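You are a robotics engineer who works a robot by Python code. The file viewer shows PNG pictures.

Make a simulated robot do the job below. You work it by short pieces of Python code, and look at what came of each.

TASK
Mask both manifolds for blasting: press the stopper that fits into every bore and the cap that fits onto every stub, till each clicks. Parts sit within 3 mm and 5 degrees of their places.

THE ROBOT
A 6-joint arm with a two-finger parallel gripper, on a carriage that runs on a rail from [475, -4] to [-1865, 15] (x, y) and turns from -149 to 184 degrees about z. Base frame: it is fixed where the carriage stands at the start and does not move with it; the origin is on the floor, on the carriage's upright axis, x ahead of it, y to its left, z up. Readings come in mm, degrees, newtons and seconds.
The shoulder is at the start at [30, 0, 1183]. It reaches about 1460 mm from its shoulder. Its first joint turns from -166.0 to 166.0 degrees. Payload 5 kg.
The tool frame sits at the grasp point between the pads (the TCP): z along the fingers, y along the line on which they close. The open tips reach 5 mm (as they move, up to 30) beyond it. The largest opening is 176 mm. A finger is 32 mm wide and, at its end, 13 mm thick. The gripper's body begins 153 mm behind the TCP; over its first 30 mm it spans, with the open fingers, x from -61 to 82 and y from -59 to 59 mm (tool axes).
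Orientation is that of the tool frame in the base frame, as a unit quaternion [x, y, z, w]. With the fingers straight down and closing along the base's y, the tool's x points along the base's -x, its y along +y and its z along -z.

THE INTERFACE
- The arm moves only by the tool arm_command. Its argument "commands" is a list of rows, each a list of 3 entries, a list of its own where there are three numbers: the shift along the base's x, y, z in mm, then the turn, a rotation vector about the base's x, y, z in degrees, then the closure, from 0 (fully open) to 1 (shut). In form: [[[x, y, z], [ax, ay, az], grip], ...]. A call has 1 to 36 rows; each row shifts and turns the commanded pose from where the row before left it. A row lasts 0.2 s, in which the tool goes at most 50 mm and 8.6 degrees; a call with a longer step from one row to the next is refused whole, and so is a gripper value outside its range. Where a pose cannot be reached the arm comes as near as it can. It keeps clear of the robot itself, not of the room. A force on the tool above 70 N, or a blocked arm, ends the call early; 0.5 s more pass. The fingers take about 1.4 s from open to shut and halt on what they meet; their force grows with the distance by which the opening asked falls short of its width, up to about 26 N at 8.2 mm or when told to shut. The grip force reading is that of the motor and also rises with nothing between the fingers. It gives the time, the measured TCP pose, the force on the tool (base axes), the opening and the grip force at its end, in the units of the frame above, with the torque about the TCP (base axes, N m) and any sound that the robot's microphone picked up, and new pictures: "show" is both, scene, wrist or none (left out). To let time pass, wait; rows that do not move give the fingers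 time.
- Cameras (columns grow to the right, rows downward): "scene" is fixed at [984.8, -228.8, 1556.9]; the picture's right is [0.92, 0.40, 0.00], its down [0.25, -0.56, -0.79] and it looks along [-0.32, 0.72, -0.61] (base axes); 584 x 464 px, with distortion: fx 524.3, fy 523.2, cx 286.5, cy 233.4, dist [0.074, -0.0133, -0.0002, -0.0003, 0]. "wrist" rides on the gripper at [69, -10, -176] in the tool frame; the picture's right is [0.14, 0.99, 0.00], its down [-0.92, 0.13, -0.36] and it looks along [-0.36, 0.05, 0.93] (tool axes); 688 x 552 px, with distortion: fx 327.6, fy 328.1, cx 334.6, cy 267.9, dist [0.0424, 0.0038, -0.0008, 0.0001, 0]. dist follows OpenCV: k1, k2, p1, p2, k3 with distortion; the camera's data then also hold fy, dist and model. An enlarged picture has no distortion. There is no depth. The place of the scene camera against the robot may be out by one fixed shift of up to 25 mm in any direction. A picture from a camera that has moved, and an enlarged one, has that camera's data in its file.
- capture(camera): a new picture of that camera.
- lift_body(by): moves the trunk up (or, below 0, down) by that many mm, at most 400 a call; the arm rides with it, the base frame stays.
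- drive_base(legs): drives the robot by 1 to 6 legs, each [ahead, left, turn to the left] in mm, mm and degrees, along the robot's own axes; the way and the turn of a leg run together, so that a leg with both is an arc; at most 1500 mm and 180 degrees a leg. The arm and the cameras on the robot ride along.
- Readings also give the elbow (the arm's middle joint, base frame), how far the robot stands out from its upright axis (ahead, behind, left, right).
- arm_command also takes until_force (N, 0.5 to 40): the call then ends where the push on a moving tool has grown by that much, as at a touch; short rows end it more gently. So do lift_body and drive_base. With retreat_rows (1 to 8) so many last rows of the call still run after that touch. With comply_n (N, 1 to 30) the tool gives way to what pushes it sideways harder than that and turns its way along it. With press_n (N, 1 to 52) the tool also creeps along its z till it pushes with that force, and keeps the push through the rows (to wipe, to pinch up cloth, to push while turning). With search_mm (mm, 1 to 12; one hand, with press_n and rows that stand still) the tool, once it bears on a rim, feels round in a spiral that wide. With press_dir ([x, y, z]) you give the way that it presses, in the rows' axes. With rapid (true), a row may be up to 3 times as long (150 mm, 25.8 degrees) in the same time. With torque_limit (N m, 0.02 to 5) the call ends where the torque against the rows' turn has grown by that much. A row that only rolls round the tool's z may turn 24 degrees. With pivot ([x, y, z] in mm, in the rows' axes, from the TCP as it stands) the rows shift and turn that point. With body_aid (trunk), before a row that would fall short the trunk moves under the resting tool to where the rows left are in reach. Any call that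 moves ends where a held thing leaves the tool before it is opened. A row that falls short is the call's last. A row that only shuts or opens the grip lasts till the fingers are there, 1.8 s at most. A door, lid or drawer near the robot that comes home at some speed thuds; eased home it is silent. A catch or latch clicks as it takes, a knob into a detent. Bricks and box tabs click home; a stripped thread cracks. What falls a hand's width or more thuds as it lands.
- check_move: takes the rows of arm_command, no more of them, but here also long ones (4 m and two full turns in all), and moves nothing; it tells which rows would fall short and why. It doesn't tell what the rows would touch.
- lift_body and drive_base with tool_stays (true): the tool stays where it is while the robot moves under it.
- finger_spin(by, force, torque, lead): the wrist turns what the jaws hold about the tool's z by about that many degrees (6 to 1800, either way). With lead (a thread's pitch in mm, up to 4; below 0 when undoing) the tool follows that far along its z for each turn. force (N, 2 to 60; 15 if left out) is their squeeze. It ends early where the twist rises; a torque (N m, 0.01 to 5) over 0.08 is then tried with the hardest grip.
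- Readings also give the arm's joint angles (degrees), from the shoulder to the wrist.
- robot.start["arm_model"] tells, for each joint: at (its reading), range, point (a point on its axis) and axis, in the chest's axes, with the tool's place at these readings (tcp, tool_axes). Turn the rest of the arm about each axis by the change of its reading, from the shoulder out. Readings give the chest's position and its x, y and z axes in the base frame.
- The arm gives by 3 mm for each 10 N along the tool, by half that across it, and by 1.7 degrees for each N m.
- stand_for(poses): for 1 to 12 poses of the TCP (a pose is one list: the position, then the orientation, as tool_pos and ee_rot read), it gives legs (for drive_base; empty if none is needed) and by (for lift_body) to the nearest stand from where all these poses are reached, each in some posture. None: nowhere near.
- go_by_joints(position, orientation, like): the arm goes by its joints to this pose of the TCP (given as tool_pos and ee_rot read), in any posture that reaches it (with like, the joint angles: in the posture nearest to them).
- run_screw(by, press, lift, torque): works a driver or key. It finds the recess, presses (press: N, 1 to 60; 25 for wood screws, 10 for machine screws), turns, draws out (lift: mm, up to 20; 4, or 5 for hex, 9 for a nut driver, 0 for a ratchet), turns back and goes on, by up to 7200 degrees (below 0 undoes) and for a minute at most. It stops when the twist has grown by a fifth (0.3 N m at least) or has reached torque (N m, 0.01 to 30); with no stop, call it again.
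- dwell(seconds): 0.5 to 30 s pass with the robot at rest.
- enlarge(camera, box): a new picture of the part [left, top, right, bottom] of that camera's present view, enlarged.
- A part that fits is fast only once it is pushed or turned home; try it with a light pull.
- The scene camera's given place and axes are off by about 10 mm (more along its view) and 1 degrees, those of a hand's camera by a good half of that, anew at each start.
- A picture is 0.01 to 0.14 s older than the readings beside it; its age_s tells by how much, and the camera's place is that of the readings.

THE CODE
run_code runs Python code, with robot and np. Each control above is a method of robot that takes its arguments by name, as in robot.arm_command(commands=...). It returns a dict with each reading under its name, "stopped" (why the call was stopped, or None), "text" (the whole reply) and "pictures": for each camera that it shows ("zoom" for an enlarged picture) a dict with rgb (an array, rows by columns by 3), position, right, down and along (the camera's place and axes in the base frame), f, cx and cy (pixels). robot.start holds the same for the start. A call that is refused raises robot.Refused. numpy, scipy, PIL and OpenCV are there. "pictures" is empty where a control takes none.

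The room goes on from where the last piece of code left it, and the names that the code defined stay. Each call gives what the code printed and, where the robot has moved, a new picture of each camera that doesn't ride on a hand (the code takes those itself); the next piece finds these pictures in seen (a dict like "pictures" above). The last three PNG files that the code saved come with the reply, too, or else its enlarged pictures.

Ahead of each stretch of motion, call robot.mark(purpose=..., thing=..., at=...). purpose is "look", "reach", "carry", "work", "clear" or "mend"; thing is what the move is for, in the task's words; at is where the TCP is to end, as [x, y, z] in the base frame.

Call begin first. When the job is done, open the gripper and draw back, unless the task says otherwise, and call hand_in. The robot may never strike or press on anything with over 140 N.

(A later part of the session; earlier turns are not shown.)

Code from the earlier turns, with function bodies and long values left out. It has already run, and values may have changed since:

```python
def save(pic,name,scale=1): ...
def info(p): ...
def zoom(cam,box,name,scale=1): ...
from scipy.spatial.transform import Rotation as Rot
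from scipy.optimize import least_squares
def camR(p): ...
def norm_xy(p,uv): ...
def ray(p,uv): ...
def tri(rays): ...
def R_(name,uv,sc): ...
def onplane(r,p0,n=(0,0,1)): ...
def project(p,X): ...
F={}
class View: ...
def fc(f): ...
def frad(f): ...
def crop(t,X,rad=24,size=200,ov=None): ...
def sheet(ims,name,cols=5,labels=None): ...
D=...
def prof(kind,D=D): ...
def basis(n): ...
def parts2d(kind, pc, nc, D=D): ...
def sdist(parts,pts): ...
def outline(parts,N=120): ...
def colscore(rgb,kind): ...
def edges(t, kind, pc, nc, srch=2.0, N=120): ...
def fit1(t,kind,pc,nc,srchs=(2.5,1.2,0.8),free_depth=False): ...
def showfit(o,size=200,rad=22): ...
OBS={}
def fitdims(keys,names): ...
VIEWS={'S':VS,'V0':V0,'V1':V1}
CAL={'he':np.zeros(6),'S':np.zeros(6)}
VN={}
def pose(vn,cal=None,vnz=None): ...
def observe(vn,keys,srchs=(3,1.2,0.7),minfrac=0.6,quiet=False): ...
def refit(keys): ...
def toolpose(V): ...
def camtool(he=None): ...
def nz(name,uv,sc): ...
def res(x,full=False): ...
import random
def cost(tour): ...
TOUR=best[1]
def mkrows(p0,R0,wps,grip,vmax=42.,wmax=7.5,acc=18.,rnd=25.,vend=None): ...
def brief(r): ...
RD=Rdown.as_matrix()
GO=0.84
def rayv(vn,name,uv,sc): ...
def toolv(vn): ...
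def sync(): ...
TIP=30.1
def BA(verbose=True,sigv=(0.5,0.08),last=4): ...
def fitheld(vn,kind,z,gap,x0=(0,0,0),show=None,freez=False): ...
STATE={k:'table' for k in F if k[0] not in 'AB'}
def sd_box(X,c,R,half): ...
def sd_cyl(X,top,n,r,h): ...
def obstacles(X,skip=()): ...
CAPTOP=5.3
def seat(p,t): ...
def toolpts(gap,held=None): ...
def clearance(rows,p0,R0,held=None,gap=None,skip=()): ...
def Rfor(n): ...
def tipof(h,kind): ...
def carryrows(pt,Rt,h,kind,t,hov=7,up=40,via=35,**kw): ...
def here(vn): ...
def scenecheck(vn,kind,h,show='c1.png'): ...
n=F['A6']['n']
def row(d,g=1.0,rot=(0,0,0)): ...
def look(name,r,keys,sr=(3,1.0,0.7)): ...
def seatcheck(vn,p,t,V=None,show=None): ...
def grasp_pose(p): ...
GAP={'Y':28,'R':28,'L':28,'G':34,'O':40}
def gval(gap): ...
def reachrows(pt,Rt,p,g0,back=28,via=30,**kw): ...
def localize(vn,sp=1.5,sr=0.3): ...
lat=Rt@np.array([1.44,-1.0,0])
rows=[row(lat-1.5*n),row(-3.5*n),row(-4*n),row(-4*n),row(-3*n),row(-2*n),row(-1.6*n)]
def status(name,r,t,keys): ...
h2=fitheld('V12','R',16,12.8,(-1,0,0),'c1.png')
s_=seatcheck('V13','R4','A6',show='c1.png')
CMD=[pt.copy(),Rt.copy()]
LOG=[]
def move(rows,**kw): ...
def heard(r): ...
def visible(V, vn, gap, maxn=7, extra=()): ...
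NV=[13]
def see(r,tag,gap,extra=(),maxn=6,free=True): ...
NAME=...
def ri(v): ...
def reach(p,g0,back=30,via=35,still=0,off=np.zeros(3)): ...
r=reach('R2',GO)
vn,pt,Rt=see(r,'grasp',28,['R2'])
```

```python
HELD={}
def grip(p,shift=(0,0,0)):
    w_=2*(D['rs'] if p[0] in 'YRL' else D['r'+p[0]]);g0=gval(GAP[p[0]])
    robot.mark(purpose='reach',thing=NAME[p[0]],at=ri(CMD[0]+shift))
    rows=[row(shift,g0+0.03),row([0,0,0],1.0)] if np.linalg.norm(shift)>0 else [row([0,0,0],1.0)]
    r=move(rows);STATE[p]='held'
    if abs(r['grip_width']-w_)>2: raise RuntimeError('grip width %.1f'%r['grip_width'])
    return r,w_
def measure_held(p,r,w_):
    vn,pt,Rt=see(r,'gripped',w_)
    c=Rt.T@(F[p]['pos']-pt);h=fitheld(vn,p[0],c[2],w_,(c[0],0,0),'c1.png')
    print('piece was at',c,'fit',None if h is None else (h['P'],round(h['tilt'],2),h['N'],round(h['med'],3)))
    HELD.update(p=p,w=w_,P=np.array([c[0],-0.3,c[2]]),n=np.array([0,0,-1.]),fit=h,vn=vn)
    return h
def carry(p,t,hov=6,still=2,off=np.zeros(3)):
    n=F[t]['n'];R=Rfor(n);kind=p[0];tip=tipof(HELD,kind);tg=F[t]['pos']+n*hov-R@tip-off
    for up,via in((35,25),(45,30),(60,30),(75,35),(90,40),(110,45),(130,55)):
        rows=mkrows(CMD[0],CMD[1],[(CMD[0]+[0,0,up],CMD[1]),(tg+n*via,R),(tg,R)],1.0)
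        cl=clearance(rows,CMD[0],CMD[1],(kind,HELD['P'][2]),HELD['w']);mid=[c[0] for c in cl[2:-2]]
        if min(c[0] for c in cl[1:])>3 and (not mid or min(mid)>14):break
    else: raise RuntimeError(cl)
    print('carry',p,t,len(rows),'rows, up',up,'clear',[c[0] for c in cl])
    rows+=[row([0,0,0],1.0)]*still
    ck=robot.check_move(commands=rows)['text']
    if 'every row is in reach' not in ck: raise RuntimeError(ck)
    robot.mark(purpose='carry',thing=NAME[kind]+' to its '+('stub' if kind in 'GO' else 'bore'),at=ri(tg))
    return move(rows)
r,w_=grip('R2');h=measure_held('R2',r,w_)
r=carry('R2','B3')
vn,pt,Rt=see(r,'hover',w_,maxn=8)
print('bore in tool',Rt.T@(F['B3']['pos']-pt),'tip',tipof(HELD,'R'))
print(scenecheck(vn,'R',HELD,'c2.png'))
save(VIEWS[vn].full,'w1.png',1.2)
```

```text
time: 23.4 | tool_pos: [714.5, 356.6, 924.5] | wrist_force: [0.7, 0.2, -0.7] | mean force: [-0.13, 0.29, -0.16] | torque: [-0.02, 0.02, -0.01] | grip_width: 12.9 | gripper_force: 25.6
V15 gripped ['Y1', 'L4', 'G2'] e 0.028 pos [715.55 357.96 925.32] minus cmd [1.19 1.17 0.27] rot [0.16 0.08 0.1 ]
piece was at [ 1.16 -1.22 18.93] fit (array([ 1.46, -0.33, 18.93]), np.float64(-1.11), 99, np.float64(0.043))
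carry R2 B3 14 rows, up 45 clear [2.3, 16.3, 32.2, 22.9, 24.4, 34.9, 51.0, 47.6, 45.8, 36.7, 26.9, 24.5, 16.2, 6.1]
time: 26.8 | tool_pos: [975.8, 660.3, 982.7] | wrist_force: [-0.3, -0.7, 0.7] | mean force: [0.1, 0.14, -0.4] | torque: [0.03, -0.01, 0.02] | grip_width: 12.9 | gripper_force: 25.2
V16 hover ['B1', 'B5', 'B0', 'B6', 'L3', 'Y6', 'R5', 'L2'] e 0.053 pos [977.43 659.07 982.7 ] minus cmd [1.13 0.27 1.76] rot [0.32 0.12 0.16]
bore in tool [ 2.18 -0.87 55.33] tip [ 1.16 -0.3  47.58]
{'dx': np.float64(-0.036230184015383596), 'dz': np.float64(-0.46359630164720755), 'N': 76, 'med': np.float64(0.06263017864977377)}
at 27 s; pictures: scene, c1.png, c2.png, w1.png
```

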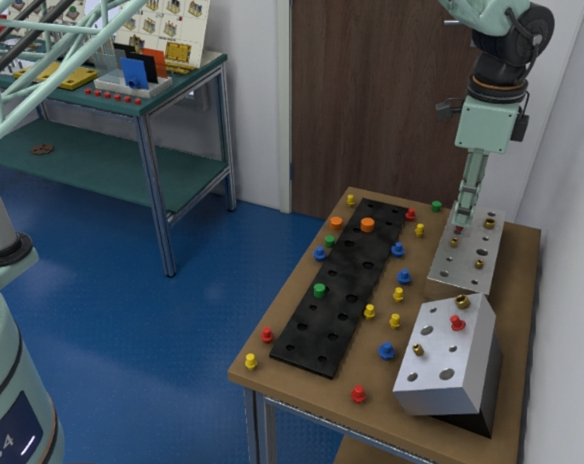

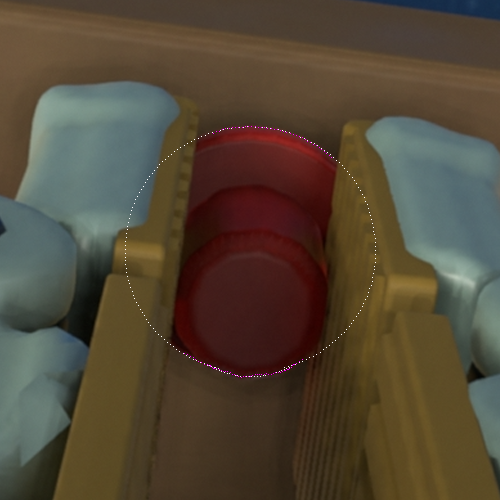

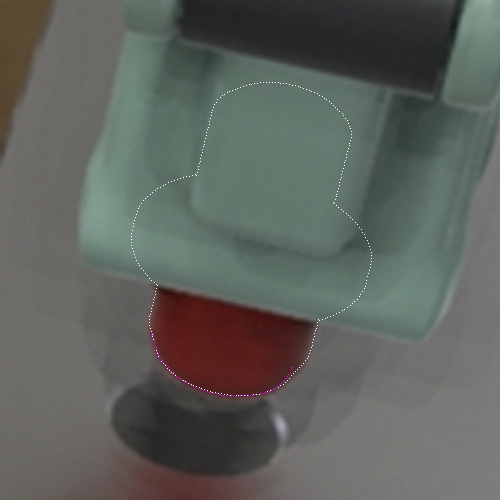

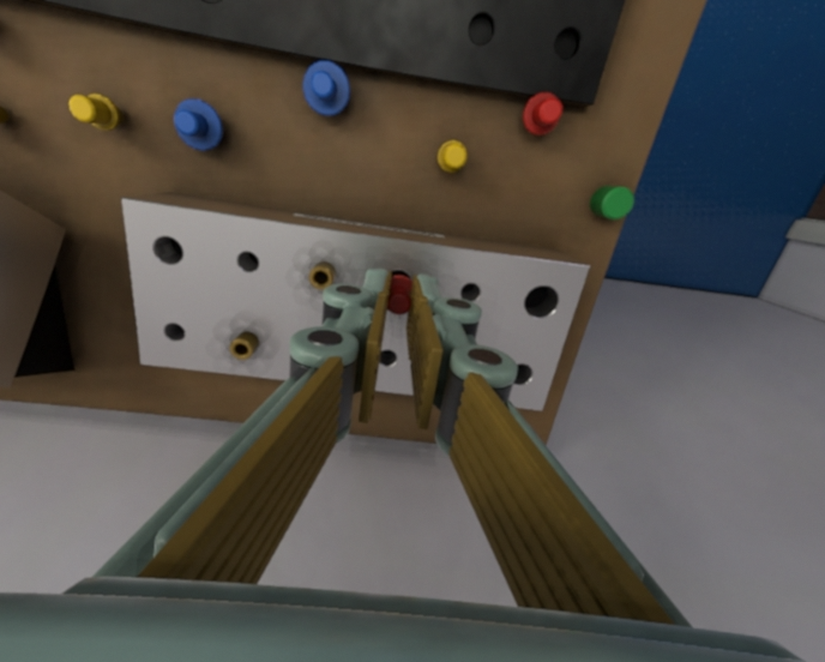

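```python
def press(p,t,pt,Rt,over=4.5,dx=0.,guard=26):
    n=F[t]['n'];kind=p[0];b=Rt.T@(F[t]['pos']-pt);tip=tipof(HELD,kind)+[dx,0,0]
    tipw=pt+Rt@tip;d=F[t]['pos']-tipw;gap=-(d@n);lat=d+gap*n
    depth=(D['hc']-CAPTOP) if kind in 'GO' else D['H']-D['hs']-D['tf']
    tot=gap+depth+over;first=max(min(gap-3.5,3.5),0.5);rest=tot-first
    wts=np.array([4.2,4.6,4.6,4.0,2.8,1.8]) if rest>19 else np.array([4.2,4.6,4.2,3.0,2.0])
    rows=[row(lat-first*n)]+[row(-n*x) for x in wts/wts.sum()*rest]
    print('press',p,t,'lat',lat,'gap %.1f total %.1f'%(gap,tot))
    if np.linalg.norm(lat)>4 or gap<2: raise RuntimeError('check')
    robot.mark(purpose='work',thing='press the '+NAME[kind]+' home',at=ri(pt+lat-(gap+depth)*n))
    r=move(rows,until_force=guard);print('   F tool',Rt.T@r['wrist_force'])
    return r
r=press('R2','B3',pt,Rt)
n=F['B3']['n'];Fz=float(np.array(r['wrist_force'])@n)
if 'snap' in heard(r) and not r['stopped']:
    back=min(Fz*0.32+0.8,5.6)
    robot.mark(purpose='work',thing='check the red stopper with a light pull',at=ri(pt-19*n))
    r2=move([row(n*back*0.7),row(n*back*0.3),row([0,0,0])]);print(back,'pull',-np.array(r2['wrist_force'])@n)
    robot.mark(purpose='clear',thing='medium red stopper',at=ri(CMD[0]))
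    r3=move([row([0,0,0],GO)]);STATE['R2']='B3'
    vn,pt,Rt=see(r3,'released',28)
    print('bore in tool',Rt.T@(F['B3']['pos']-pt))
    s_=seatcheck(vn,'R2','B3',show='c1.png');print({k:v for k,v in s_.items() if k!='im'})
```

```text
press R2 B3 lat [-1.03 -0.53  0.  ] gap 7.8 total 23.8
time: 28.5 | tool_pos: [975.9, 658.6, 964.5] | wrist_force: [-1.9, -4.8, 14.9] | torque: [-0.11, 0.16, 0.0] | grip_width: 12.9 | gripper_force: 25.2 | heard: snap
   F tool [  1.94  -4.71 -14.92]
time: 29.2 | tool_pos: [975.8, 658.5, 964.5] | wrist_force: [0.0, -0.6, 0.1] | torque: [-0.05, -0.03, -0.05] | grip_width: 12.9 | gripper_force: 25.3
5.568 pull -0.1
time: 30.0 | tool_pos: [974.7, 660.8, 963.4] | wrist_force: [-0.3, 0.2, 0.8] | mean force: [0.4, -0.75, 0.37] | torque: [0.0, 0.03, 0.06] | grip_width: 27.6 | gripper_force: 0.1
V17 released ['B1', 'B5', 'B0', 'B6', 'L3', 'Y6'] e 0.053 pos [975.9  659.79 963.25] minus cmd [0.63 1.53 0.59] rot [0.2  0.19 0.14]
bore in tool [ 0.64 -1.42 35.88]
{'proud': -0.55, 'frac': 1.0, 'med': 0.11}
at 30 s; pictures: scene, c1.png
```

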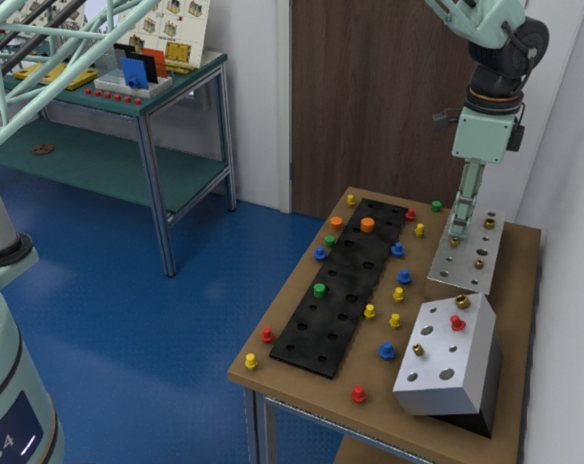

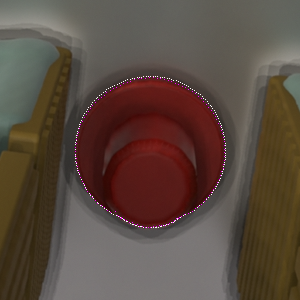

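```python
def rayfull(vn,uv):
    p,R=pose(vn);n_=norm_xy(VIEWS[vn].full,uv)[0];d=R@np.r_[n_,1];return p,d/np.linalg.norm(d)
for vn,uv in(('V14',(5/1.2,286/1.2)),('V14',(160/1.2,299/1.2)),('V16',(610/1.2,279/1.2)),('V16',(755/1.2,295/1.2)),('V2',(335/1.4,301/1.4))):
    print(vn,onplane(rayfull(vn,uv),0))
print({k:F[k]['pos'].round(1).tolist() for k in('B6','B11','A4','A7')})
def cost(tour):
    cur=CMD[0][:2];c=0 if (tour[0][1][0]=='B' and tour[0][0][0] in 'YRL') else 500
    for p,t in tour:
        a=F[p]['pos'][:2];b=F[t]['pos'][:2]-(np.array([20,0]) if t[0]=='A' else 0)
        c+=np.linalg.norm(a-cur)+np.linalg.norm(b-a);cur=b
    return c
best=None
for rep in range(8):
    random.seed(rep);tour=list(TOUR[2:]);c=cost(tour)
    for it in range(15000):
        Tm=40*(1-it/15000)+.1;n_=tour[:];i,j=random.sample(range(18),2);m=random.random()
        if m<.25:n_[i],n_[j]=n_[j],n_[i]
        elif m<.5:n_.insert(j,n_.pop(i))
        elif m<.6:
            i,j=sorted((i,j));n_=n_[:i]+n_[j:]+n_[i:j]
        elif n_[i][0][0]==n_[j][0][0]: n_[i],n_[j]=(n_[j][0],n_[i][1]),(n_[i][0],n_[j][1])
        else: continue
        c2=cost(n_)
        if c2<c or random.random()<np.exp((c-c2)/Tm):tour,c=n_,c2
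    if best is None or c<best[0]:best=(c,tour)
print(best)
```

```text
V14 [1133.28 -705.66    0.  ]
V14 [1114.37 -296.56    0.  ]
V16 [1146.86 1331.88    0.  ]
V16 [1142.14 1773.44    0.  ]
V2 [1129.15  -16.64    0.  ]
{'B6': [1025.9, 523.1, 927.4], 'B11': [1028.0, 747.9, 927.3], 'A4': [1014.8, 268.9, 969.4], 'A7': [1008.8, 412.8, 980.1]}
(np.float64(6385.176673485457), [('Y6', 'B4'), ('R5', 'B11'), ('G3', 'B2'), ('O1', 'A7'), ('Y3', 'A3'), ('Y2', 'B6'), ('Y4', 'B1'), ('G2', 'B7'), ('L4', 'A2'), ('G1', 'A1'), ('L1', 'A4'), ('R3', 'A0'), ('Y1', 'A5'), ('R1', 'B0'), ('L2', 'B8'), ('L3', 'B5'), ('Y5', 'B9'), ('O2', 'B10')])
at 30 s; pictures: none, as the robot has not moved
```

```python
TOUR2=best[1]
OFFB=np.array([1.0,1.2,0.4]);OFFA=np.zeros(3)
def pick(p,g0):
    r=reach(p,g0,off=OFFB)
    vn,pt,Rt=see(r,'grasp',GAP[p[0]],[p],maxn=4)
    c=Rt.T@(F[p]['pos']-pt);print('piece in tool',c,'seen' if (vn,p) in OBS else 'NOT SEEN')
    zw=TIP-12 if p[0] in 'GO' else TIP-D['hs']+3
    if (vn,p) not in OBS or abs(c[0])>4 or abs(c[1])>4 or not(zw-2.3<c[2]<zw+3.5): raise RuntimeError('grasp pose')
    sh=np.array([0,c[1]*0.7,0]) if abs(c[1])>1.8 else np.zeros(3)
    r,w_=grip(p,sh);return measure_held(p,r,w_)
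def hover(p,t):
    off=OFFA if t[0]=='A' else OFFB
    r=carry(p,t,off=off)
    vn,pt,Rt=see(r,'hover',HELD['w'],maxn=7)
    print('target in tool',Rt.T@(F[t]['pos']-pt),'tip',tipof(HELD,p[0]))
    sc=scenecheck(vn,p[0],HELD,'c2.png');print('scene',sc)
    h=fitheld(vn,p[0],HELD['P'][2],HELD['w'],(HELD['P'][0],0,0),'c3.png');print('wrist',None if h is None else (h['P'],round(h['tilt'],2),h['N'],round(h['med'],3)))
    HELD.update(hv=vn,pt=pt,Rt=Rt,sc=sc,h=h,off=off)
pick('Y6',GO);hover('Y6','B4')
```

```text
reach Y6 6 rows, add 0 clear [5.7, 7.1, 8.2, 14.0, 6.4, 4.7]
time: 31.7 | tool_pos: [899.8, 682.9, 925.5] | wrist_force: [-0.2, 0.3, 0.7] | torque: [0.01, -0.04, 0.0] | grip_width: 27.6 | gripper_force: 0.1
V18 grasp ['B0', 'R5', 'L3', 'Y6'] e 0.044 pos [900.06 682.31 924.36] minus cmd [ 0.72  0.88 -0.31] rot [0.18 0.17 0.17]
piece in tool [-0.33  0.27 17.95] seen
time: 32.4 | tool_pos: [899.8, 682.9, 925.6] | wrist_force: [0.9, -0.2, 0.8] | mean force: [0.23, -0.1, 0.0] | torque: [-0.05, 0.02, -0.01] | grip_width: 12.7 | gripper_force: 25.3
V19 gripped ['O2', 'B0', 'R5', 'L3', 'B6', 'L2'] e 0.058 pos [899.63 682.28 925.24] minus cmd [0.3  0.84 0.57] rot [0.11 0.21 0.15]
piece was at [-0.77  0.32 18.83] fit (array([-0.43, -0.37, 18.83]), np.float64(-1.84), 103, np.float64(0.033))
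carry Y6 B4 6 rows, up 45 clear [1.9, 15.6, 18.9, 16.5, 15.4, 5.6]
time: 34.2 | tool_pos: [975.5, 704.3, 982.6] | wrist_force: [-0.5, 0.2, -0.1] | mean force: [-0.2, -0.46, -0.49] | torque: [-0.01, 0.03, 0.05] | grip_width: 12.7 | gripper_force: 25.5
V20 hover ['B1', 'B8', 'B0', 'B6', 'R5', 'L3', 'G3'] e 0.078 pos [975.31 704.51 982.63] minus cmd [1.45 1.92 2.22] rot [0.03 0.14 0.12]
target in tool [-0.45 -1.04 55.3 ] tip [-0.77 -0.3  47.48]
scene {'dx': np.float64(-0.28950367220702417), 'dz': np.float64(-0.9691560140289972), 'N': 63, 'med': np.float64(0.17964914423526482)}
wrist (array([-0.36, -0.29, 18.83]), np.float64(-3.5), 108, np.float64(0.068))
at 34 s; pictures: scene, c1.png, c2.png, c3.png
```

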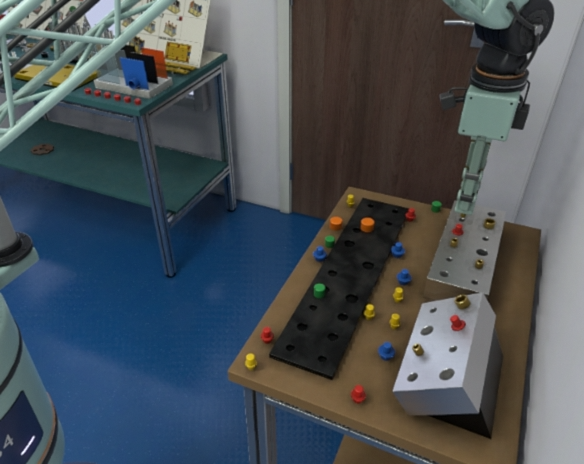

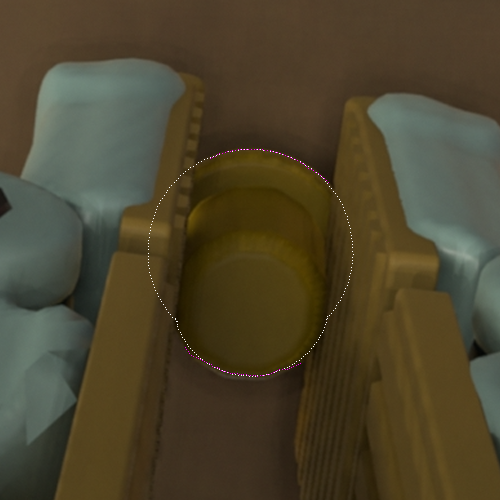

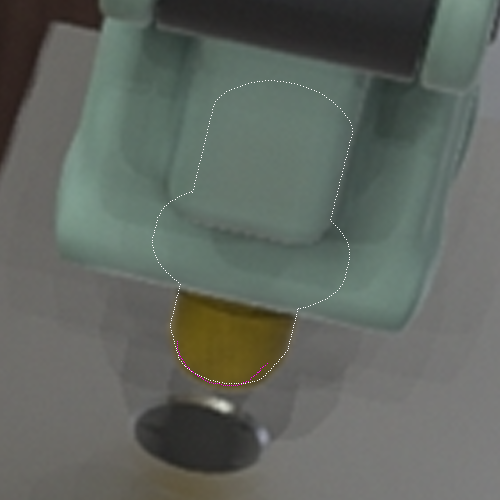

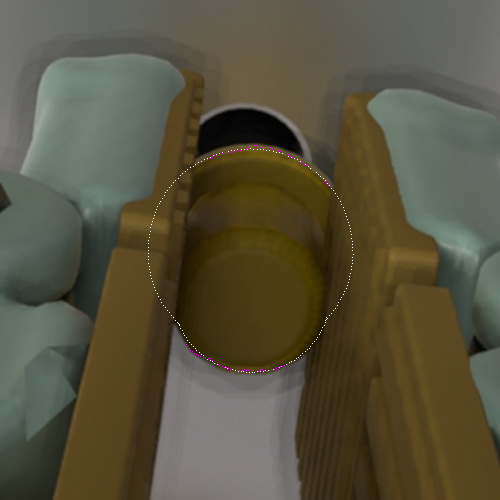

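```python
def insert(p,t,pull=1.3,over=4.2,dx=0.,blend=0.4):
    n=F[t]['n'];pt,Rt=HELD['pt'],HELD['Rt']
    d=CMD[0]+HELD['off']-pt;d=d-n*(d@n)
    r=press(p,t,pt+blend*d,Rt,over=over,dx=dx);Fz=float(np.array(r['wrist_force'])@n)
    if 'snap' not in heard(r) or 'pop' in heard(r) or r['stopped']:
        print('NO CLEAN SNAP');return r,False
    return finish(p,t,Fz,pull)
def finish(p,t,Fz,pull):
    n=F[t]['n'];g1=gval(GAP[p[0]])
    if pull:
        back=Fz*0.37+pull
        robot.mark(purpose='work',thing='check the '+NAME[p[0]]+' with a light pull',at=ri(CMD[0]+n*Fz*0.33))
        r2=move([row(n*back*0.7),row(n*back*0.3),row([0,0,0])]);print('   back %.1f pull %.1f N'%(back,-np.array(r2['wrist_force'])@n))
        if 'pop' in heard(r2): print('POPPED');return r2,False
        rows=[row([0,0,0],g1)]
    else: rows=[row(n*Fz*0.25,g1),row(n*Fz*0.15,g1)]
    robot.mark(purpose='clear',thing=NAME[p[0]],at=ri(CMD[0]))
    r3=move(rows);STATE[p]=t
    vn,pt,Rt=see(r3,'released',GAP[p[0]])
    print('target in tool',Rt.T@(F[t]['pos']-pt))
    s_=seatcheck(vn,p,t,show='c4.png');print(s_ and {k:v for k,v in s_.items() if k!='im'})
    return r3,'pop' not in heard(r3)
r,ok=insert('Y6','B4');print(ok)
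```

```text
press Y6 B4 lat [-0.16 -0.45  0.  ] gap 7.8 total 23.6
time: 35.8 | tool_pos: [973.5, 702.9, 962.9] | wrist_force: [-2.9, 1.3, 13.5] | torque: [0.02, 0.08, -0.02] | grip_width: 12.7 | gripper_force: 25.9 | heard: snap
   F tool [  2.93   1.31 -13.49]
time: 36.5 | tool_pos: [973.4, 702.8, 962.9] | wrist_force: [1.4, 4.5, 1.1] | torque: [0.12, -0.03, -0.02] | grip_width: 12.7 | gripper_force: 25.7
   back 6.3 pull -1.1 N
time: 37.5 | tool_pos: [973.4, 702.9, 962.8] | wrist_force: [-0.1, -1.0, -0.1] | mean force: [0.12, 0.4, 0.21] | torque: [0.0, 0.0, -0.02] | grip_width: 27.8 | gripper_force: 0.0
V21 released ['B1', 'B0', 'B6', 'R5', 'L3', 'G3'] e 0.081 pos [974.71 703.62 962.81] minus cmd [ 1.01  1.48 -0.28] rot [0.09 0.18 0.04]
target in tool [-1.03 -0.18 35.48]
{'proud': -1.04, 'frac': 1.0, 'med': 0.16}
True
at 38 s; pictures: scene, c4.png
```

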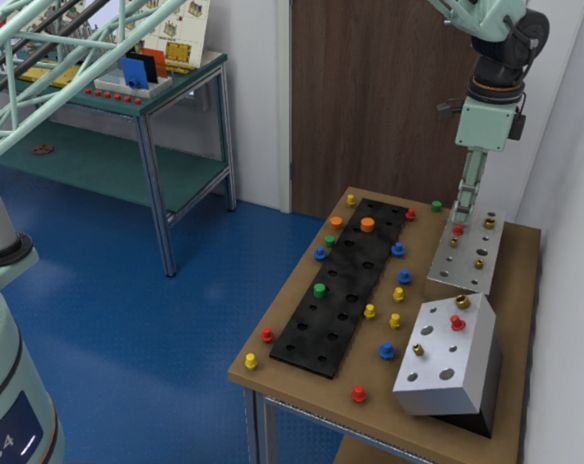

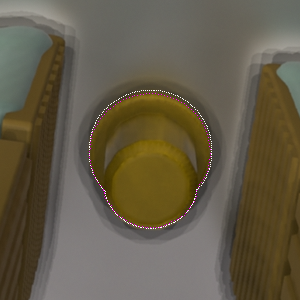

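```python
_prof=prof;_col=colscore
def prof(kind,D=D):
    if kind in('y','r','l'): return _prof(kind.upper(),D)[:2]
    return _prof(kind,D)
def colscore(rgb,kind): return _col(rgb,kind.upper() if kind in('y','r','l') else kind)
def fc(f): return f['pos']-f['n']*({'h':0,'s':6,'G':9,'O':9,'y':9,'r':9,'l':9}.get(f['kind'][0],16))
def addmark(p):
    t=STATE[p];F['p'+p]=dict(kind=p[0].lower() if p[0] in 'YRL' else p[0],pos=seat(p,t),n=F[t]['n'].copy(),seated=(p,t))
def BA2():
    keys=[k for k in OBS if k[1] in F and not k[1].startswith('p') and k[0] not in('V12','V7')];fk=[k for k in F if not k.startswith('p')]
    vs=[v for v in VIEWS if any(k[0]==v for k in keys) and v!='S']
    old={k:F[k]['pos'].copy() for k in fk}
    x0=np.r_[CAL['S'],np.concatenate([VN.get(v,np.zeros(6)) for v in vs]),np.concatenate([F[k]['pos'] for k in fk])]
    iv={v:6+6*i for i,v in enumerate(vs)};o0=6+6*len(vs);fi={k:i for i,k in enumerate(fk)}
    meas=np.array([OBS[k]['pc'][:2]/OBS[k]['pc'][2] for k in keys]);idx=np.array([fi[k[1]] for k in keys])
    byv={v:np.array([i for i,k in enumerate(keys) if k[0]==v]) for v in set(k[0] for k in keys)}
    sg=np.array([0.1 if OBS[k]['kind'][0]=='s' else 0.06 for k in keys]);X0=x0[o0:].reshape(-1,3)
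    st=[fi[k] for k in fk if k[0] in 'YRL'];hb=[fi[k] for k in fk if k[0]=='B' and F[k]['kind'][0]=='h']
    def res(x):
        cal={'he':CAL['he'],'S':x[:6]};vn={v:x[iv[v]:iv[v]+6] for v in vs};X=x[o0:].reshape(-1,3);e=np.zeros((len(keys),2))
        for v,ii in byv.items():
            p,R=pose(v,cal,vn);c=(X[idx[ii]]-p)@R;e[ii]=(c[:,:2]/c[:,2:]-meas[ii])*c[:,2:]
        e=e/sg[:,None];e=e/(1+(e/3)**2)**.25
        out=[e.ravel(),((X-X0)/0.5).ravel(),(X[st,2]-X[st,2].mean())/0.1,(X[hb,2]-X[hb,2].mean())/0.07]
        for v in vs: out+=[vn[v][:3]/2,vn[v][3:]/0.3]
        return np.concatenate(out)
    r=least_squares(res,x0,method='lm',max_nfev=6*len(x0));x=r.x;CAL['S']=x[:6]
    for v in vs: VN[v]=x[iv[v]:iv[v]+6]
    for k in fk: F[k]['pos']=x[o0:].reshape(-1,3)[fi[k]].copy()
    for k in F:
        if k.startswith('p'): F[k]['pos']=seat(*F[k]['seated'])
    e=r.fun[:2*len(keys)].reshape(-1,2)*sg[:,None]
    print('rms',{v:float(np.sqrt((e[byv[v]]**2).mean()).round(3)) for v in byv})
    print('moved',{k:(F[k]['pos']-old[k]).round(2).tolist() for k in fk if np.abs(F[k]['pos']-old[k]).max()>0.1})
BA2()
for p in('R4','R2','Y6'): addmark(p)
def pathok(rows,held,gap,skip=()):
    # follow the rows through a lag and ask for more room the farther from both ends
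    P=np.vstack([np.zeros(6),np.cumsum([np.r_[w_[0],w_[1]] for w_ in rows],0)]);n=len(rows)
    tt=np.arange(0,n+2.5,0.125);Q=np.array([np.interp(tt,np.arange(n+1),P[:,j]) for j in range(6)]).T
    for i in range(1,len(Q)): Q[i]=Q[i-1]+(Q[i]-Q[i-1])*0.2
    worst=(1e9,);cl=[]
    for i in range(0,len(Q),2):
        q=Q[i];p=CMD[0]+q[:3];R=Rot.from_rotvec(q[3:],degrees=True).as_matrix()@CMD[1]
        g=gap if gap is not None else 176*(1-rows[min(int(max(tt[i]-1,0)),n-1)][2])
        ob=obstacles(toolpts(g,held)@R.T+p,skip);k=min(ob,key=lambda k:ob[k].min());c=ob[k].min()
        d0=np.linalg.norm(q[:3]);d1=np.linalg.norm(q[:3]-P[-1,:3]);d=min(d0,d1)
        need=-2 if (held and d0<6) else min(12,1.5+0.4*max(0,d-16))
        worst=min(worst,(round(float(c-need),1),round(float(c),1),k,round(float(tt[i]),1)))
    return worst
def reach(p,g0,back=30,via=35,still=0,off=np.zeros(3)):
    tg=grasp_pose(p)-off;g1=gval(GAP[p[0]])
    for add in(0,10,20,35,50,70):
        rows=mkrows(CMD[0],CMD[1],[(CMD[0]-CMD[1][:,2]*(back+add*.6),CMD[1]),(tg+[0,0,via+add],RD),(tg,RD)],lambda s:g0 if s<0.25 else g1)
        w_=pathok(rows,None,None)
        if w_[0]>0:break
    else: raise RuntimeError(w_)
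    print('reach',p,len(rows),'rows, add',add,w_)
    ck=robot.check_move(commands=rows)['text']
    if 'every row is in reach' not in ck: raise RuntimeError(ck)
    robot.mark(purpose='reach',thing=NAME[p[0]],at=ri(tg))
    return move(rows)
def carry(p,t,hov=5,still=2,off=np.zeros(3)):
    n=F[t]['n'];R=Rfor(n);kind=p[0];tip=tipof(HELD,kind);tg=F[t]['pos']+n*hov-R@tip-off
    for up,via in((35,25),(45,30),(60,30),(75,35),(90,40),(110,45),(130,55),(130,75)):
        rows=mkrows(CMD[0],CMD[1],[(CMD[0]+[0,0,up],CMD[1]),(tg+n*via,R),(tg,R)],1.0)
        w_=pathok(rows,(kind,HELD['P'][2]),HELD['w'])
        if w_[0]>0:break
    else: raise RuntimeError(w_)
    print('carry',p,t,len(rows),'rows, up',up,w_)
    rows+=[row([0,0,0],1.0)]*still
    ck=robot.check_move(commands=rows)['text']
    if 'every row is in reach' not in ck: raise RuntimeError(ck)
    robot.mark(purpose='carry',thing=NAME[kind]+' to its '+('stub' if kind in 'GO' else 'bore'),at=ri(tg))
    return move(rows)
def visible(V,vn,gap,maxn=7,extra=()):
    p,R=pose(vn);pt,Rt=toolv(vn);pc,Rc=camtool();out=[]
    for k,f in F.items():
        if k in STATE and STATE[k]!='table': continue
        if k not in STATE and k in STATE.values(): continue
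        c=(fc(f)-p)@R
        if c[2]<60: continue
        u,v=c[0]/c[2]*327.6+334.6,c[1]/c[2]*327.6+267.9;m=20*327.6/c[2]
        if not(m<u<688-m and m<v<455-m): continue
        d=Rt.T@(fc(f)-pt)-pc;hid=False
        for z,hx,y0,y1 in((30,16,-7,13),(10,17,0,14),(-10,21,0,28),(-35,19,0,22),(-60,21,0,32),(-90,19,0,34),(-120,19,0,36)):
            s=(z-pc[2])/d[2];q=pc+d*s;mm=(14 if f['kind'][0]!='h' else 10)*s
            if abs(q[0])<hx+mm and gap/2+y0-mm<abs(q[1])<gap/2+y1+mm: hid=True
        if not hid: out.append((c[2]*(0.8 if f['kind'][0]=='h' else 1.3 if f['kind'][0]=='s' or k[0]=='p' else 1)+0.3*np.hypot(c[0],c[1]),k))
    return [k for _,k in sorted(out)[:maxn]]+[k for k in extra]
```

```text
rms {'V5': 0.02, 'V2': 0.021, 'V3': 0.029, 'V1': 0.041, 'V14': 0.014, 'V13': 0.011, 'V0': 0.046, 'V10': 0.014, 'V18': 0.014, 'V21': 0.024, 'V9': 0.018, 'V16': 0.014, 'V19': 0.026, 'V6': 0.018, 'V17': 0.023, 'S': 0.034, 'V20': 0.014, 'V8': 0.023, 'V11': 0.012, 'V15': 0.001, 'V4': 0.015}
moved {'Y6': [0.02, 0.15, -0.07], 'G2': [-0.06, 0.21, -0.17], 'G3': [-0.14, 0.47, -0.27], 'O1': [-0.06, 0.22, -0.11], 'O2': [-0.06, 0.19, -0.11]}
at 38 s; pictures: none, as the robot has not moved
```

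```python
pick('R5',GO);hover('R5','B11')
```

```text
reach R5 6 rows, add 0 (1.9, 3.4, 'R5', 8.0)
time: 39.2 | tool_pos: [870.1, 730.0, 926.7] | wrist_force: [-0.8, 0.0, 0.6] | torque: [0.0, 0.01, 0.01] | grip_width: 27.8 | gripper_force: 0.1
V22 grasp ['B5', 'O2', 'B1', 'L3', 'R5'] e 0.022 pos [871.9  729.58 925.49] minus cmd [ 2.18 -1.02  0.9 ] rot [ 0.12 -0.01  0.06]
piece in tool [ 1.18  2.18 19.17] seen
time: 39.8 | tool_pos: [869.7, 731.5, 926.3] | wrist_force: [-0.4, 0.2, 0.0] | torque: [-0.01, 0.01, 0.01] | grip_width: 12.7 | gripper_force: 25.5
V23 gripped ['O2', 'B1', 'L3'] e 0.007 pos [871.91 731.95 925.75] minus cmd [ 2.19 -0.18  1.16] rot [0.06 0.04 0.09]
piece was at [ 1.18 -0.17 19.42] fit (array([ 1.36, -0.36, 19.42]), np.float64(-1.03), 96, np.float64(0.037))
carry R5 B11 8 rows, up 60 (0.8, -1.2, 'table', 0.0)
time: 42.1 | tool_pos: [1028.1, 748.0, 981.6] | wrist_force: [0.6, 0.0, 0.3] | mean force: [0.23, 0.02, -0.19] | torque: [0.04, 0.01, 0.0] | grip_width: 12.7 | gripper_force: 26.0
V24 hover ['B5', 'B9', 'B1', 'B8', 'G3', 'pY6', 'pR2'] e 0.040 pos [1029.39  747.16  981.25] minus cmd [1.22 0.23 1.16] rot [0.22 0.07 0.01]
target in tool [ 1.34  0.47 53.84] tip [ 1.18 -0.3  48.07]
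scene {'dx': np.float64(-0.1621590451055023), 'dz': np.float64(0.24791018993162486), 'N': 75, 'med': np.float64(0.08892204785537103)}
wrist (array([ 1.34, -0.25, 19.42]), np.float64(-1.45), 101, np.float64(0.083))
at 42 s; pictures: scene, c1.png, c2.png, c3.png
```

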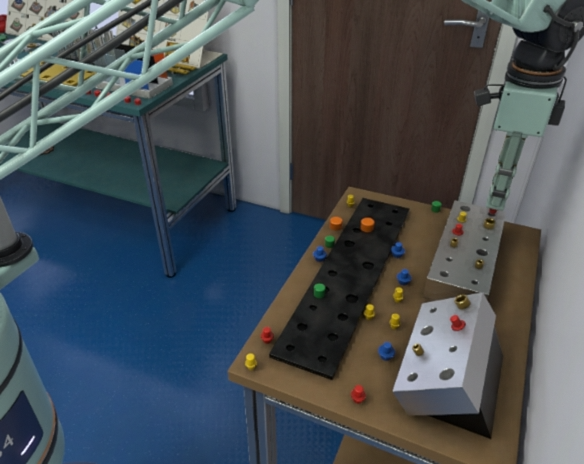

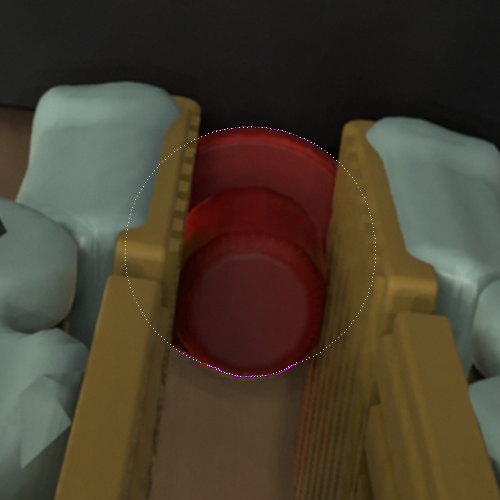

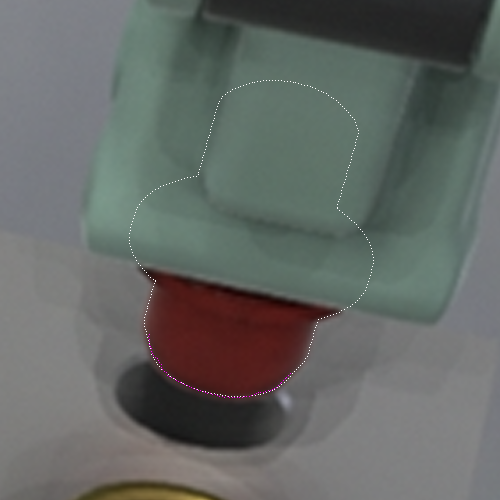

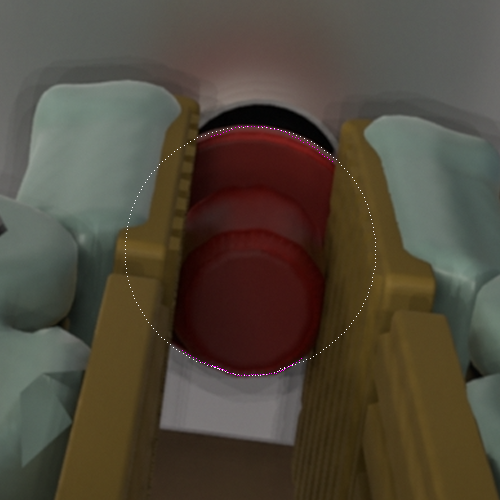

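```python
r,ok=insert('R5','B11',pull=2.6,over=4.5);print(ok)
if ok: addmark('R5')
```

```text
press R5 B11 lat [-0.08  0.4   0.  ] gap 5.8 total 21.9
time: 43.6 | tool_pos: [1027.4, 748.3, 964.3] | wrist_force: [-1.2, -0.9, 11.1] | torque: [-0.15, 0.17, -0.03] | grip_width: 12.7 | gripper_force: 25.6 | heard: snap
   F tool [  1.21  -0.86 -11.1 ]
time: 44.3 | tool_pos: [1027.4, 748.2, 964.3] | wrist_force: [-1.0, 2.7, -2.1] | torque: [0.08, 0.03, -0.03] | grip_width: 12.7 | gripper_force: 26.0
   back 6.7 pull 2.1 N
time: 45.2 | tool_pos: [1028.0, 747.4, 965.7] | wrist_force: [-0.9, 0.0, -0.4] | mean force: [-0.42, 0.58, -0.65] | torque: [-0.02, 0.01, 0.04] | grip_width: 27.4 | gripper_force: 0.1
V25 released ['B5', 'B9', 'B1', 'B8', 'G3', 'pY6'] e 0.052 pos [1028.95  746.65  965.96] minus cmd [ 0.87 -0.68  1.02] rot [ 0.31  0.22 -0.02]
target in tool [ 0.82  0.97 38.56]
{'proud': -0.21, 'frac': 1.0, 'med': 0.12}
True
at 45 s; pictures: scene, c4.png
```

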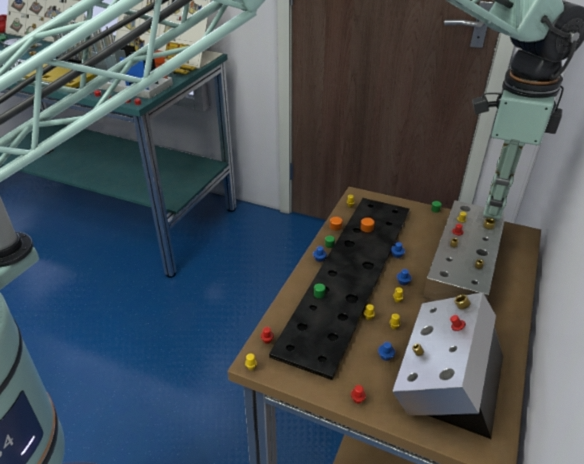

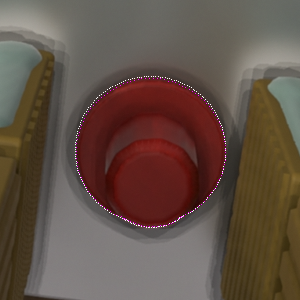

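```python
pick('G3',GO);hover('G3','B2')
```

```text
reach G3 8 rows, add 35 (1.3, 13.3, 'B', 6.0)
time: 47.3 | tool_pos: [915.0, 791.5, 914.0] | wrist_force: [-0.1, -0.2, -0.3] | torque: [0.04, -0.02, 0.0] | grip_width: 33.6 | gripper_force: 0.1
few features ['B8', 'G3'] ['B8', 'G3']
V26 grasp ['B8', 'G3'] e 0.001 pos [915.34 790.69 913.85] minus cmd [ 1.98 -0.56  0.12] rot [-0.01  0.05  0.03]
piece in tool [ 0.97  1.77 17.82] seen
time: 48.0 | tool_pos: [915.1, 791.5, 914.0] | wrist_force: [0.5, -0.6, 0.9] | mean force: [-0.12, -0.06, -0.35] | torque: [0.0, -0.01, -0.03] | grip_width: 19.8 | gripper_force: 25.6
V27 gripped ['B9', 'B8', 'pR2'] e 0.007 pos [915.48 790.08 913.97] minus cmd [ 2.12 -1.18  0.24] rot [0.04 0.23 0.02]
piece was at [ 1.05  2.36 17.95] fit (array([ 1.02, -0.41, 17.95]), np.float64(-0.56), 112, np.float64(0.017))
carry G3 B2 9 rows, up 60 (1.5, -0.5, 'table', 0.0)
time: 50.4 | tool_pos: [975.3, 613.8, 982.4] | wrist_force: [1.0, 0.0, 0.3] | mean force: [0.29, 0.39, -0.4] | torque: [0.01, 0.02, -0.05] | grip_width: 19.8 | gripper_force: 25.7
V28 hover ['B0', 'B6', 'A3', 'B5', 'L3', 'L2', 'Y4'] e 0.035 pos [974.97 612.85 983.38] minus cmd [0.31 0.39 1.92] rot [0.04 0.12 0.03]
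target in tool [ 0.27  0.48 43.03] tip [ 1.05 -0.3  36.51]
scene None
wrist (array([ 1.27, -0.4 , 17.95]), np.float64(-1.51), 109, np.float64(0.016))
at 50 s; pictures: scene, c1.png, c3.png
```

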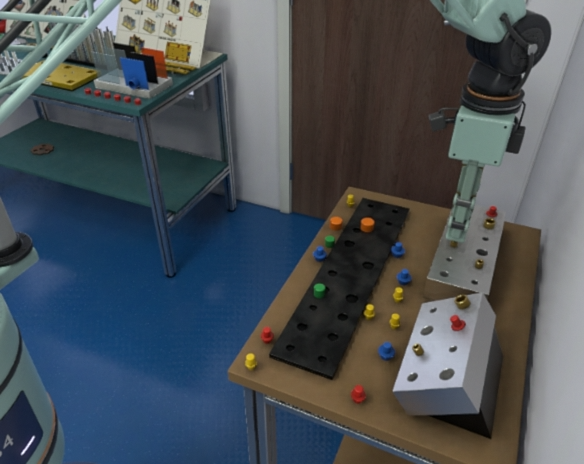

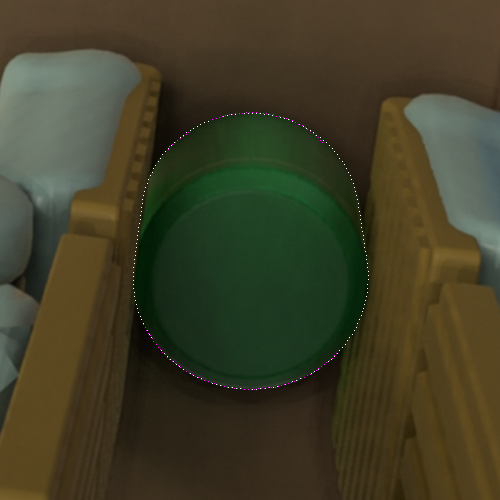

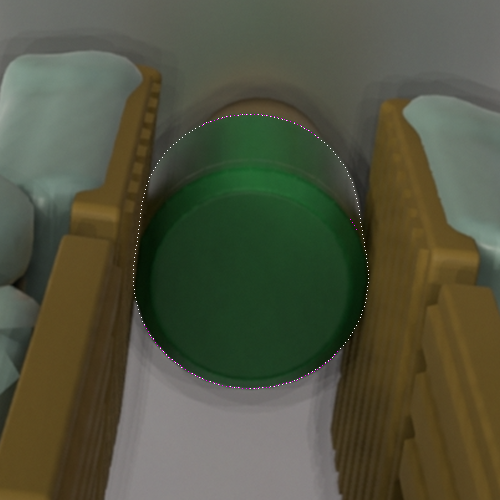

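```python
def capon(p,t,pull=2.6,over=4.5,blend=0.2,dx=0.):
    n=F[t]['n'];pt,Rt=HELD['pt'],HELD['Rt'];kind=p[0]
    d=CMD[0]+HELD['off']-pt;d=d-n*(d@n);pt=pt+blend*d
    tip=tipof(HELD,kind)+[dx,-0.1,0];d=F[t]['pos']-(pt+Rt@tip);gap=-(d@n);lat=d+gap*n
    print('cap',p,t,'lat',lat,'gap %.1f'%gap)
    if np.linalg.norm(lat)>4 or gap<2: raise RuntimeError('check')
    depth=D['hc']-CAPTOP;first=max(min(gap-3.5,3.5),0.5);e=gap+4.5-first
    robot.mark(purpose='work',thing='press the '+NAME[kind]+' home',at=ri(pt+lat-(gap+depth)*n))
    r=move([row(lat-first*n),row(-n*e*.3),row(-n*e*.35),row(-n*e*.35)],until_force=8);print('   F tool',Rt.T@r['wrist_force'])
    Fz=float(np.array(r['wrist_force'])@n)
    if r['stopped'] or Fz>5: print('RESISTANCE AT ENTRY');return r,False
    rest=depth-4.5+over
    r=move([row(-n*rest*x) for x in(.3,.32,.23,.15)],until_force=26);print('   F tool',Rt.T@r['wrist_force']);Fz=float(np.array(r['wrist_force'])@n)
    if 'snap' not in heard(r) or 'pop' in heard(r) or r['stopped']:
        print('NO CLEAN SNAP');return r,False
    return finish(p,t,Fz,pull)
r,ok=capon('G3','B2');print(ok)
if ok: addmark('G3')
```

```text
cap G3 B2 lat [0.63 0.73 0.  ] gap 6.5
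time: 51.5 | tool_pos: [976.4, 614.7, 971.0] | wrist_force: [-0.4, 0.3, 0.2] | torque: [0.0, 0.04, 0.04] | grip_width: 19.8 | gripper_force: 25.4
   F tool [ 0.4  0.3 -0.2]
time: 52.6 | tool_pos: [974.4, 614.6, 965.0] | wrist_force: [-3.1, -2.4, 14.4] | torque: [-0.01, 0.02, 0.0] | grip_width: 19.8 | gripper_force: 25.6 | heard: snap
   F tool [  3.13  -2.39 -14.4 ]
time: 53.3 | tool_pos: [974.4, 614.6, 965.0] | wrist_force: [-0.6, 0.8, -4.7] | torque: [-0.02, 0.02, 0.03] | grip_width: 19.8 | gripper_force: 25.8
   back 7.9 pull 4.7 N
time: 54.5 | tool_pos: [974.4, 614.6, 965.1] | wrist_force: [-0.3, 0.5, 0.0] | mean force: [-0.2, -0.26, 0.0] | torque: [-0.04, -0.02, 0.02] | grip_width: 34.0 | gripper_force: 0.0
V29 released ['B0', 'B8', 'B5', 'L3', 'L2', 'Y4'] e 0.026 pos [975.74 613.87 964.2 ] minus cmd [ 0.45  0.68 -0.91] rot [0.03 0.09 0.03]
target in tool [ 1.09 -0.52 23.85]
{'proud': 0.35, 'frac': 0.72, 'med': 0.11}
True
at 55 s; pictures: scene, c4.png
```

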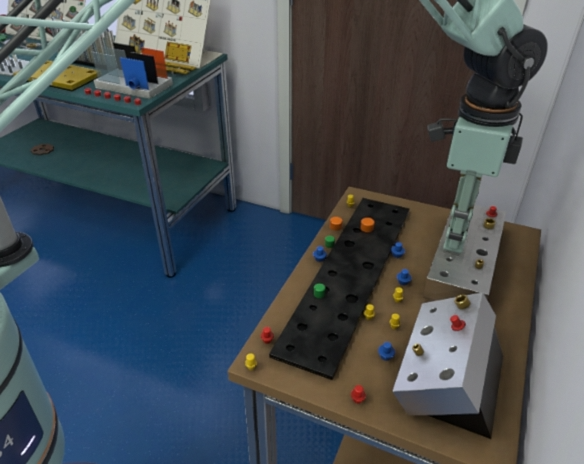

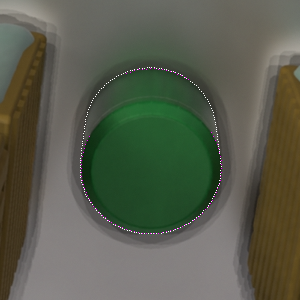

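```python
ztray=F['G1']['pos'][2]-D['hc'];print(ztray,F['Y1']['pos'][2]-D['H'])
c0=onplane(rayv('S','sP2',(192,415),1.6),ztray);c1=onplane(rayv('S','sP2',(504,522),1.6),ztray);c2=onplane(rayv('S','sP1',(393,78),1.6),ztray)
print(c0,c1,c2)
print('V0 check',onplane(rayv('V0','wq1',(274,183),1.5),ztray),onplane(rayv('V0','wq1',(1032,278),1.5),ztray))
ex=(c1-c0)/np.linalg.norm(c1-c0);ey=(c2-c0)/np.linalg.norm(c2-c0);ex=np.cross(ey,[0,0,1])
TR=dict(c=(c1+c2)/2-[0,0,5.3],R=np.c_[ex,ey,[0,0,1]],h=np.array([np.linalg.norm(c1-c0)/2,np.linalg.norm(c2-c0)/2,5.3]))
_obs=obstacles
def obstacles(X,skip=()):
    o=_obs(X,skip);o['tray']=sd_box(X,TR['c'],TR['R'],TR['h']);o['wall']=1130-X[:,0];return o
for p in('O1','G2','L4','G1','O2'): print(p,F[p]['pos'],'to tray edge',(c0-F[p]['pos'])@ex)
```

```text
888.5198688161568 877.7169197462415
[748.1  262.93 888.52] [856.7  263.33 888.52] [752.79 761.38 888.52]
V0 check [747.74 264.51 888.52] [748.9  485.21 888.52]
O1 [729.23 644.22 896.14] to tray edge 22.461886457926628
G2 [738.58 579.26 896.02] to tray edge 12.497025711130837
L4 [735.06 529.27 906.4 ] to tray edge 15.542098056754652
G1 [774.22 423.29 907.08] to tray edge -24.61166220673006
O2 [796.23 651.68 907.11] to tray edge -44.473738932502165
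at 55 s; pictures: none, as the robot has not moved
```

```python
XSH={'O1':-2.,'G2':-8.5}
def grasp_pose(p):
    if p[0] in 'GO': return F[p]['pos']+[XSH.get(p,0),0,-12+TIP]
    return F[p]['pos']+[0,0,-D['hs']+3+TIP]
def pick(p,g0):
    r=reach(p,g0,off=OFFB)
    vn,pt,Rt=see(r,'grasp',GAP[p[0]],[p],maxn=4)
    c=Rt.T@(F[p]['pos']-pt);print('piece in tool',c,'seen' if (vn,p) in OBS else 'NOT SEEN')
    zw=TIP-12 if p[0] in 'GO' else TIP-D['hs']+3
    if (vn,p) not in OBS or abs(c[0]-XSH.get(p,0))>4 or abs(c[1])>4 or not(zw-2.3<c[2]<zw+3.5): raise RuntimeError('grasp pose')
    sh=np.array([0,c[1]*0.7,0]) if abs(c[1])>1.8 else np.zeros(3)
    r,w_=grip(p,sh);return measure_held(p,r,w_)
OFFB=np.array([1.1,0.6,0.4])
pick('O1',gval(34));hover('O1','A7')
```

```text
reach O1 10 rows, add 0 (4.1, 13.6, 'G3', 2.8)
time: 57.0 | tool_pos: [726.6, 644.2, 913.1] | wrist_force: [0.4, 0.1, 0.9] | torque: [-0.02, -0.01, 0.0] | grip_width: 39.7 | gripper_force: 0.0
V30 grasp ['L4', 'O2', 'O1'] e 0.025 pos [727.52 643.78 912.71] minus cmd [ 1.4   0.16 -1.13] rot [ 0.12 -0.13  0.03]
piece in tool [-1.66  0.4  16.58] seen
time: 57.7 | tool_pos: [726.6, 644.2, 913.3] | wrist_force: [-0.2, 0.3, -0.5] | mean force: [-0.24, 0.03, 0.19] | torque: [-0.02, -0.03, -0.04] | grip_width: 27.0 | gripper_force: 25.8
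few features ['L4', 'O2'] ['L4', 'O2']
V31 gripped ['L4', 'O2'] e 0.001 pos [727.44 643.63 913.52] minus cmd [ 1.32  0.   -0.31] rot [ 0.15 -0.1  -0.03]
piece was at [-1.75  0.55 17.39] fit (array([-1.84, -0.44, 17.39]), np.float64(0.08), 132, np.float64(0.029))
carry O1 A7 12 rows, up 35 (2.2, 0.2, 'table', 0.0)
time: 60.6 | tool_pos: [982.7, 416.3, 1013.8] | wrist_force: [0.0, -0.1, -0.2] | mean force: [0.48, 0.23, -0.42] | torque: [-0.02, 0.01, 0.01] | grip_width: 27.0 | gripper_force: 26.1
V32 hover ['A3', 'A2', 'A5', 'A0', 'B0', 'A4', 'B1'] e 0.027 pos [ 983.14  415.44 1012.01] minus cmd [-0.73  2.11 -0.62] rot [-0.01  0.21  0.16]
target in tool [-2.85 -2.47 40.86] tip [-1.75 -0.3  35.95]
scene {'dx': np.float64(0.21994499136787848), 'dz': np.float64(0.3522986221315941), 'N': 17, 'med': np.float64(0.04011784010235024)}
wrist (array([-0.15, -0.64, 17.39]), np.float64(-22.48), 93, np.float64(0.065))
at 61 s; pictures: scene, c1.png, c2.png, c3.png
```

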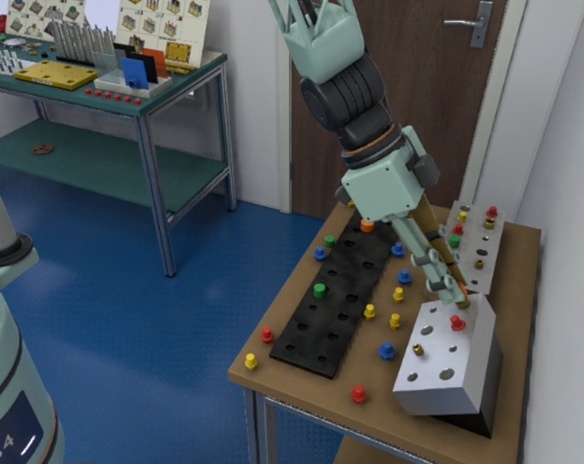

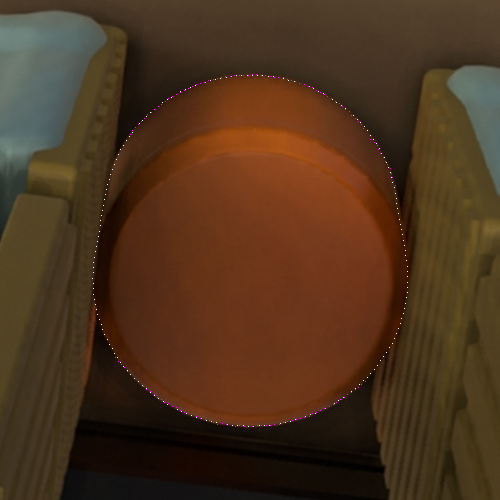

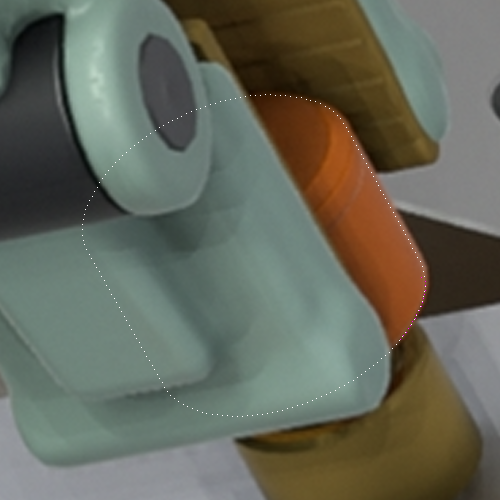

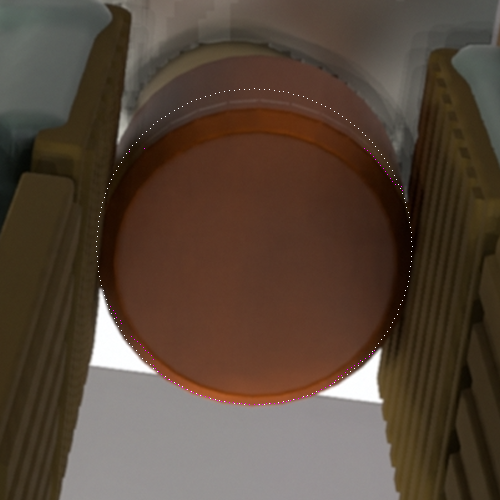

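```python
OFFA=np.array([-0.3,1.0,0]);HELD['off']=OFFA
r,ok=capon('O1','A7',pull=2.0);print(ok)
if ok: addmark('O1')
```

```text
cap O1 A7 lat [ 0.76 -1.84  0.55] gap 4.9
time: 61.9 | tool_pos: [990.1, 413.2, 1006.7] | wrist_force: [-1.2, 3.3, 0.2] | torque: [0.05, 0.0, 0.06] | grip_width: 27.0 | gripper_force: 25.7
   F tool [ 0.86  3.3  -0.86]
time: 63.1 | tool_pos: [993.8, 413.8, 999.1] | wrist_force: [-11.1, 3.2, 6.7] | torque: [0.09, -0.02, 0.13] | grip_width: 27.0 | gripper_force: 25.3 | heard: snap
   F tool [  5.3    3.15 -11.85]
time: 63.8 | tool_pos: [994.0, 413.9, 999.3] | wrist_force: [-1.0, 4.2, -4.3] | torque: [-0.03, 0.3, -0.04] | grip_width: 27.0 | gripper_force: 25.8
   back 6.4 pull 2.9 N
time: 65.0 | tool_pos: [993.8, 414.0, 999.3] | wrist_force: [0.0, 1.0, 0.2] | mean force: [0.21, 0.1, 0.15] | torque: [0.01, 0.01, 0.01] | grip_width: 39.7 | gripper_force: 0.1
V33 released ['A3', 'A2', 'A5', 'A0', 'B0', 'A4'] e 0.044 pos [993.97 413.42 998.25] minus cmd [ 0.01  2.04 -1.58] rot [0.07 0.65 0.41]
target in tool [-1.97 -0.63 23.35]
{'proud': 0.08, 'frac': 0.57, 'med': 0.06}
True
at 65 s; pictures: scene, c4.png
```

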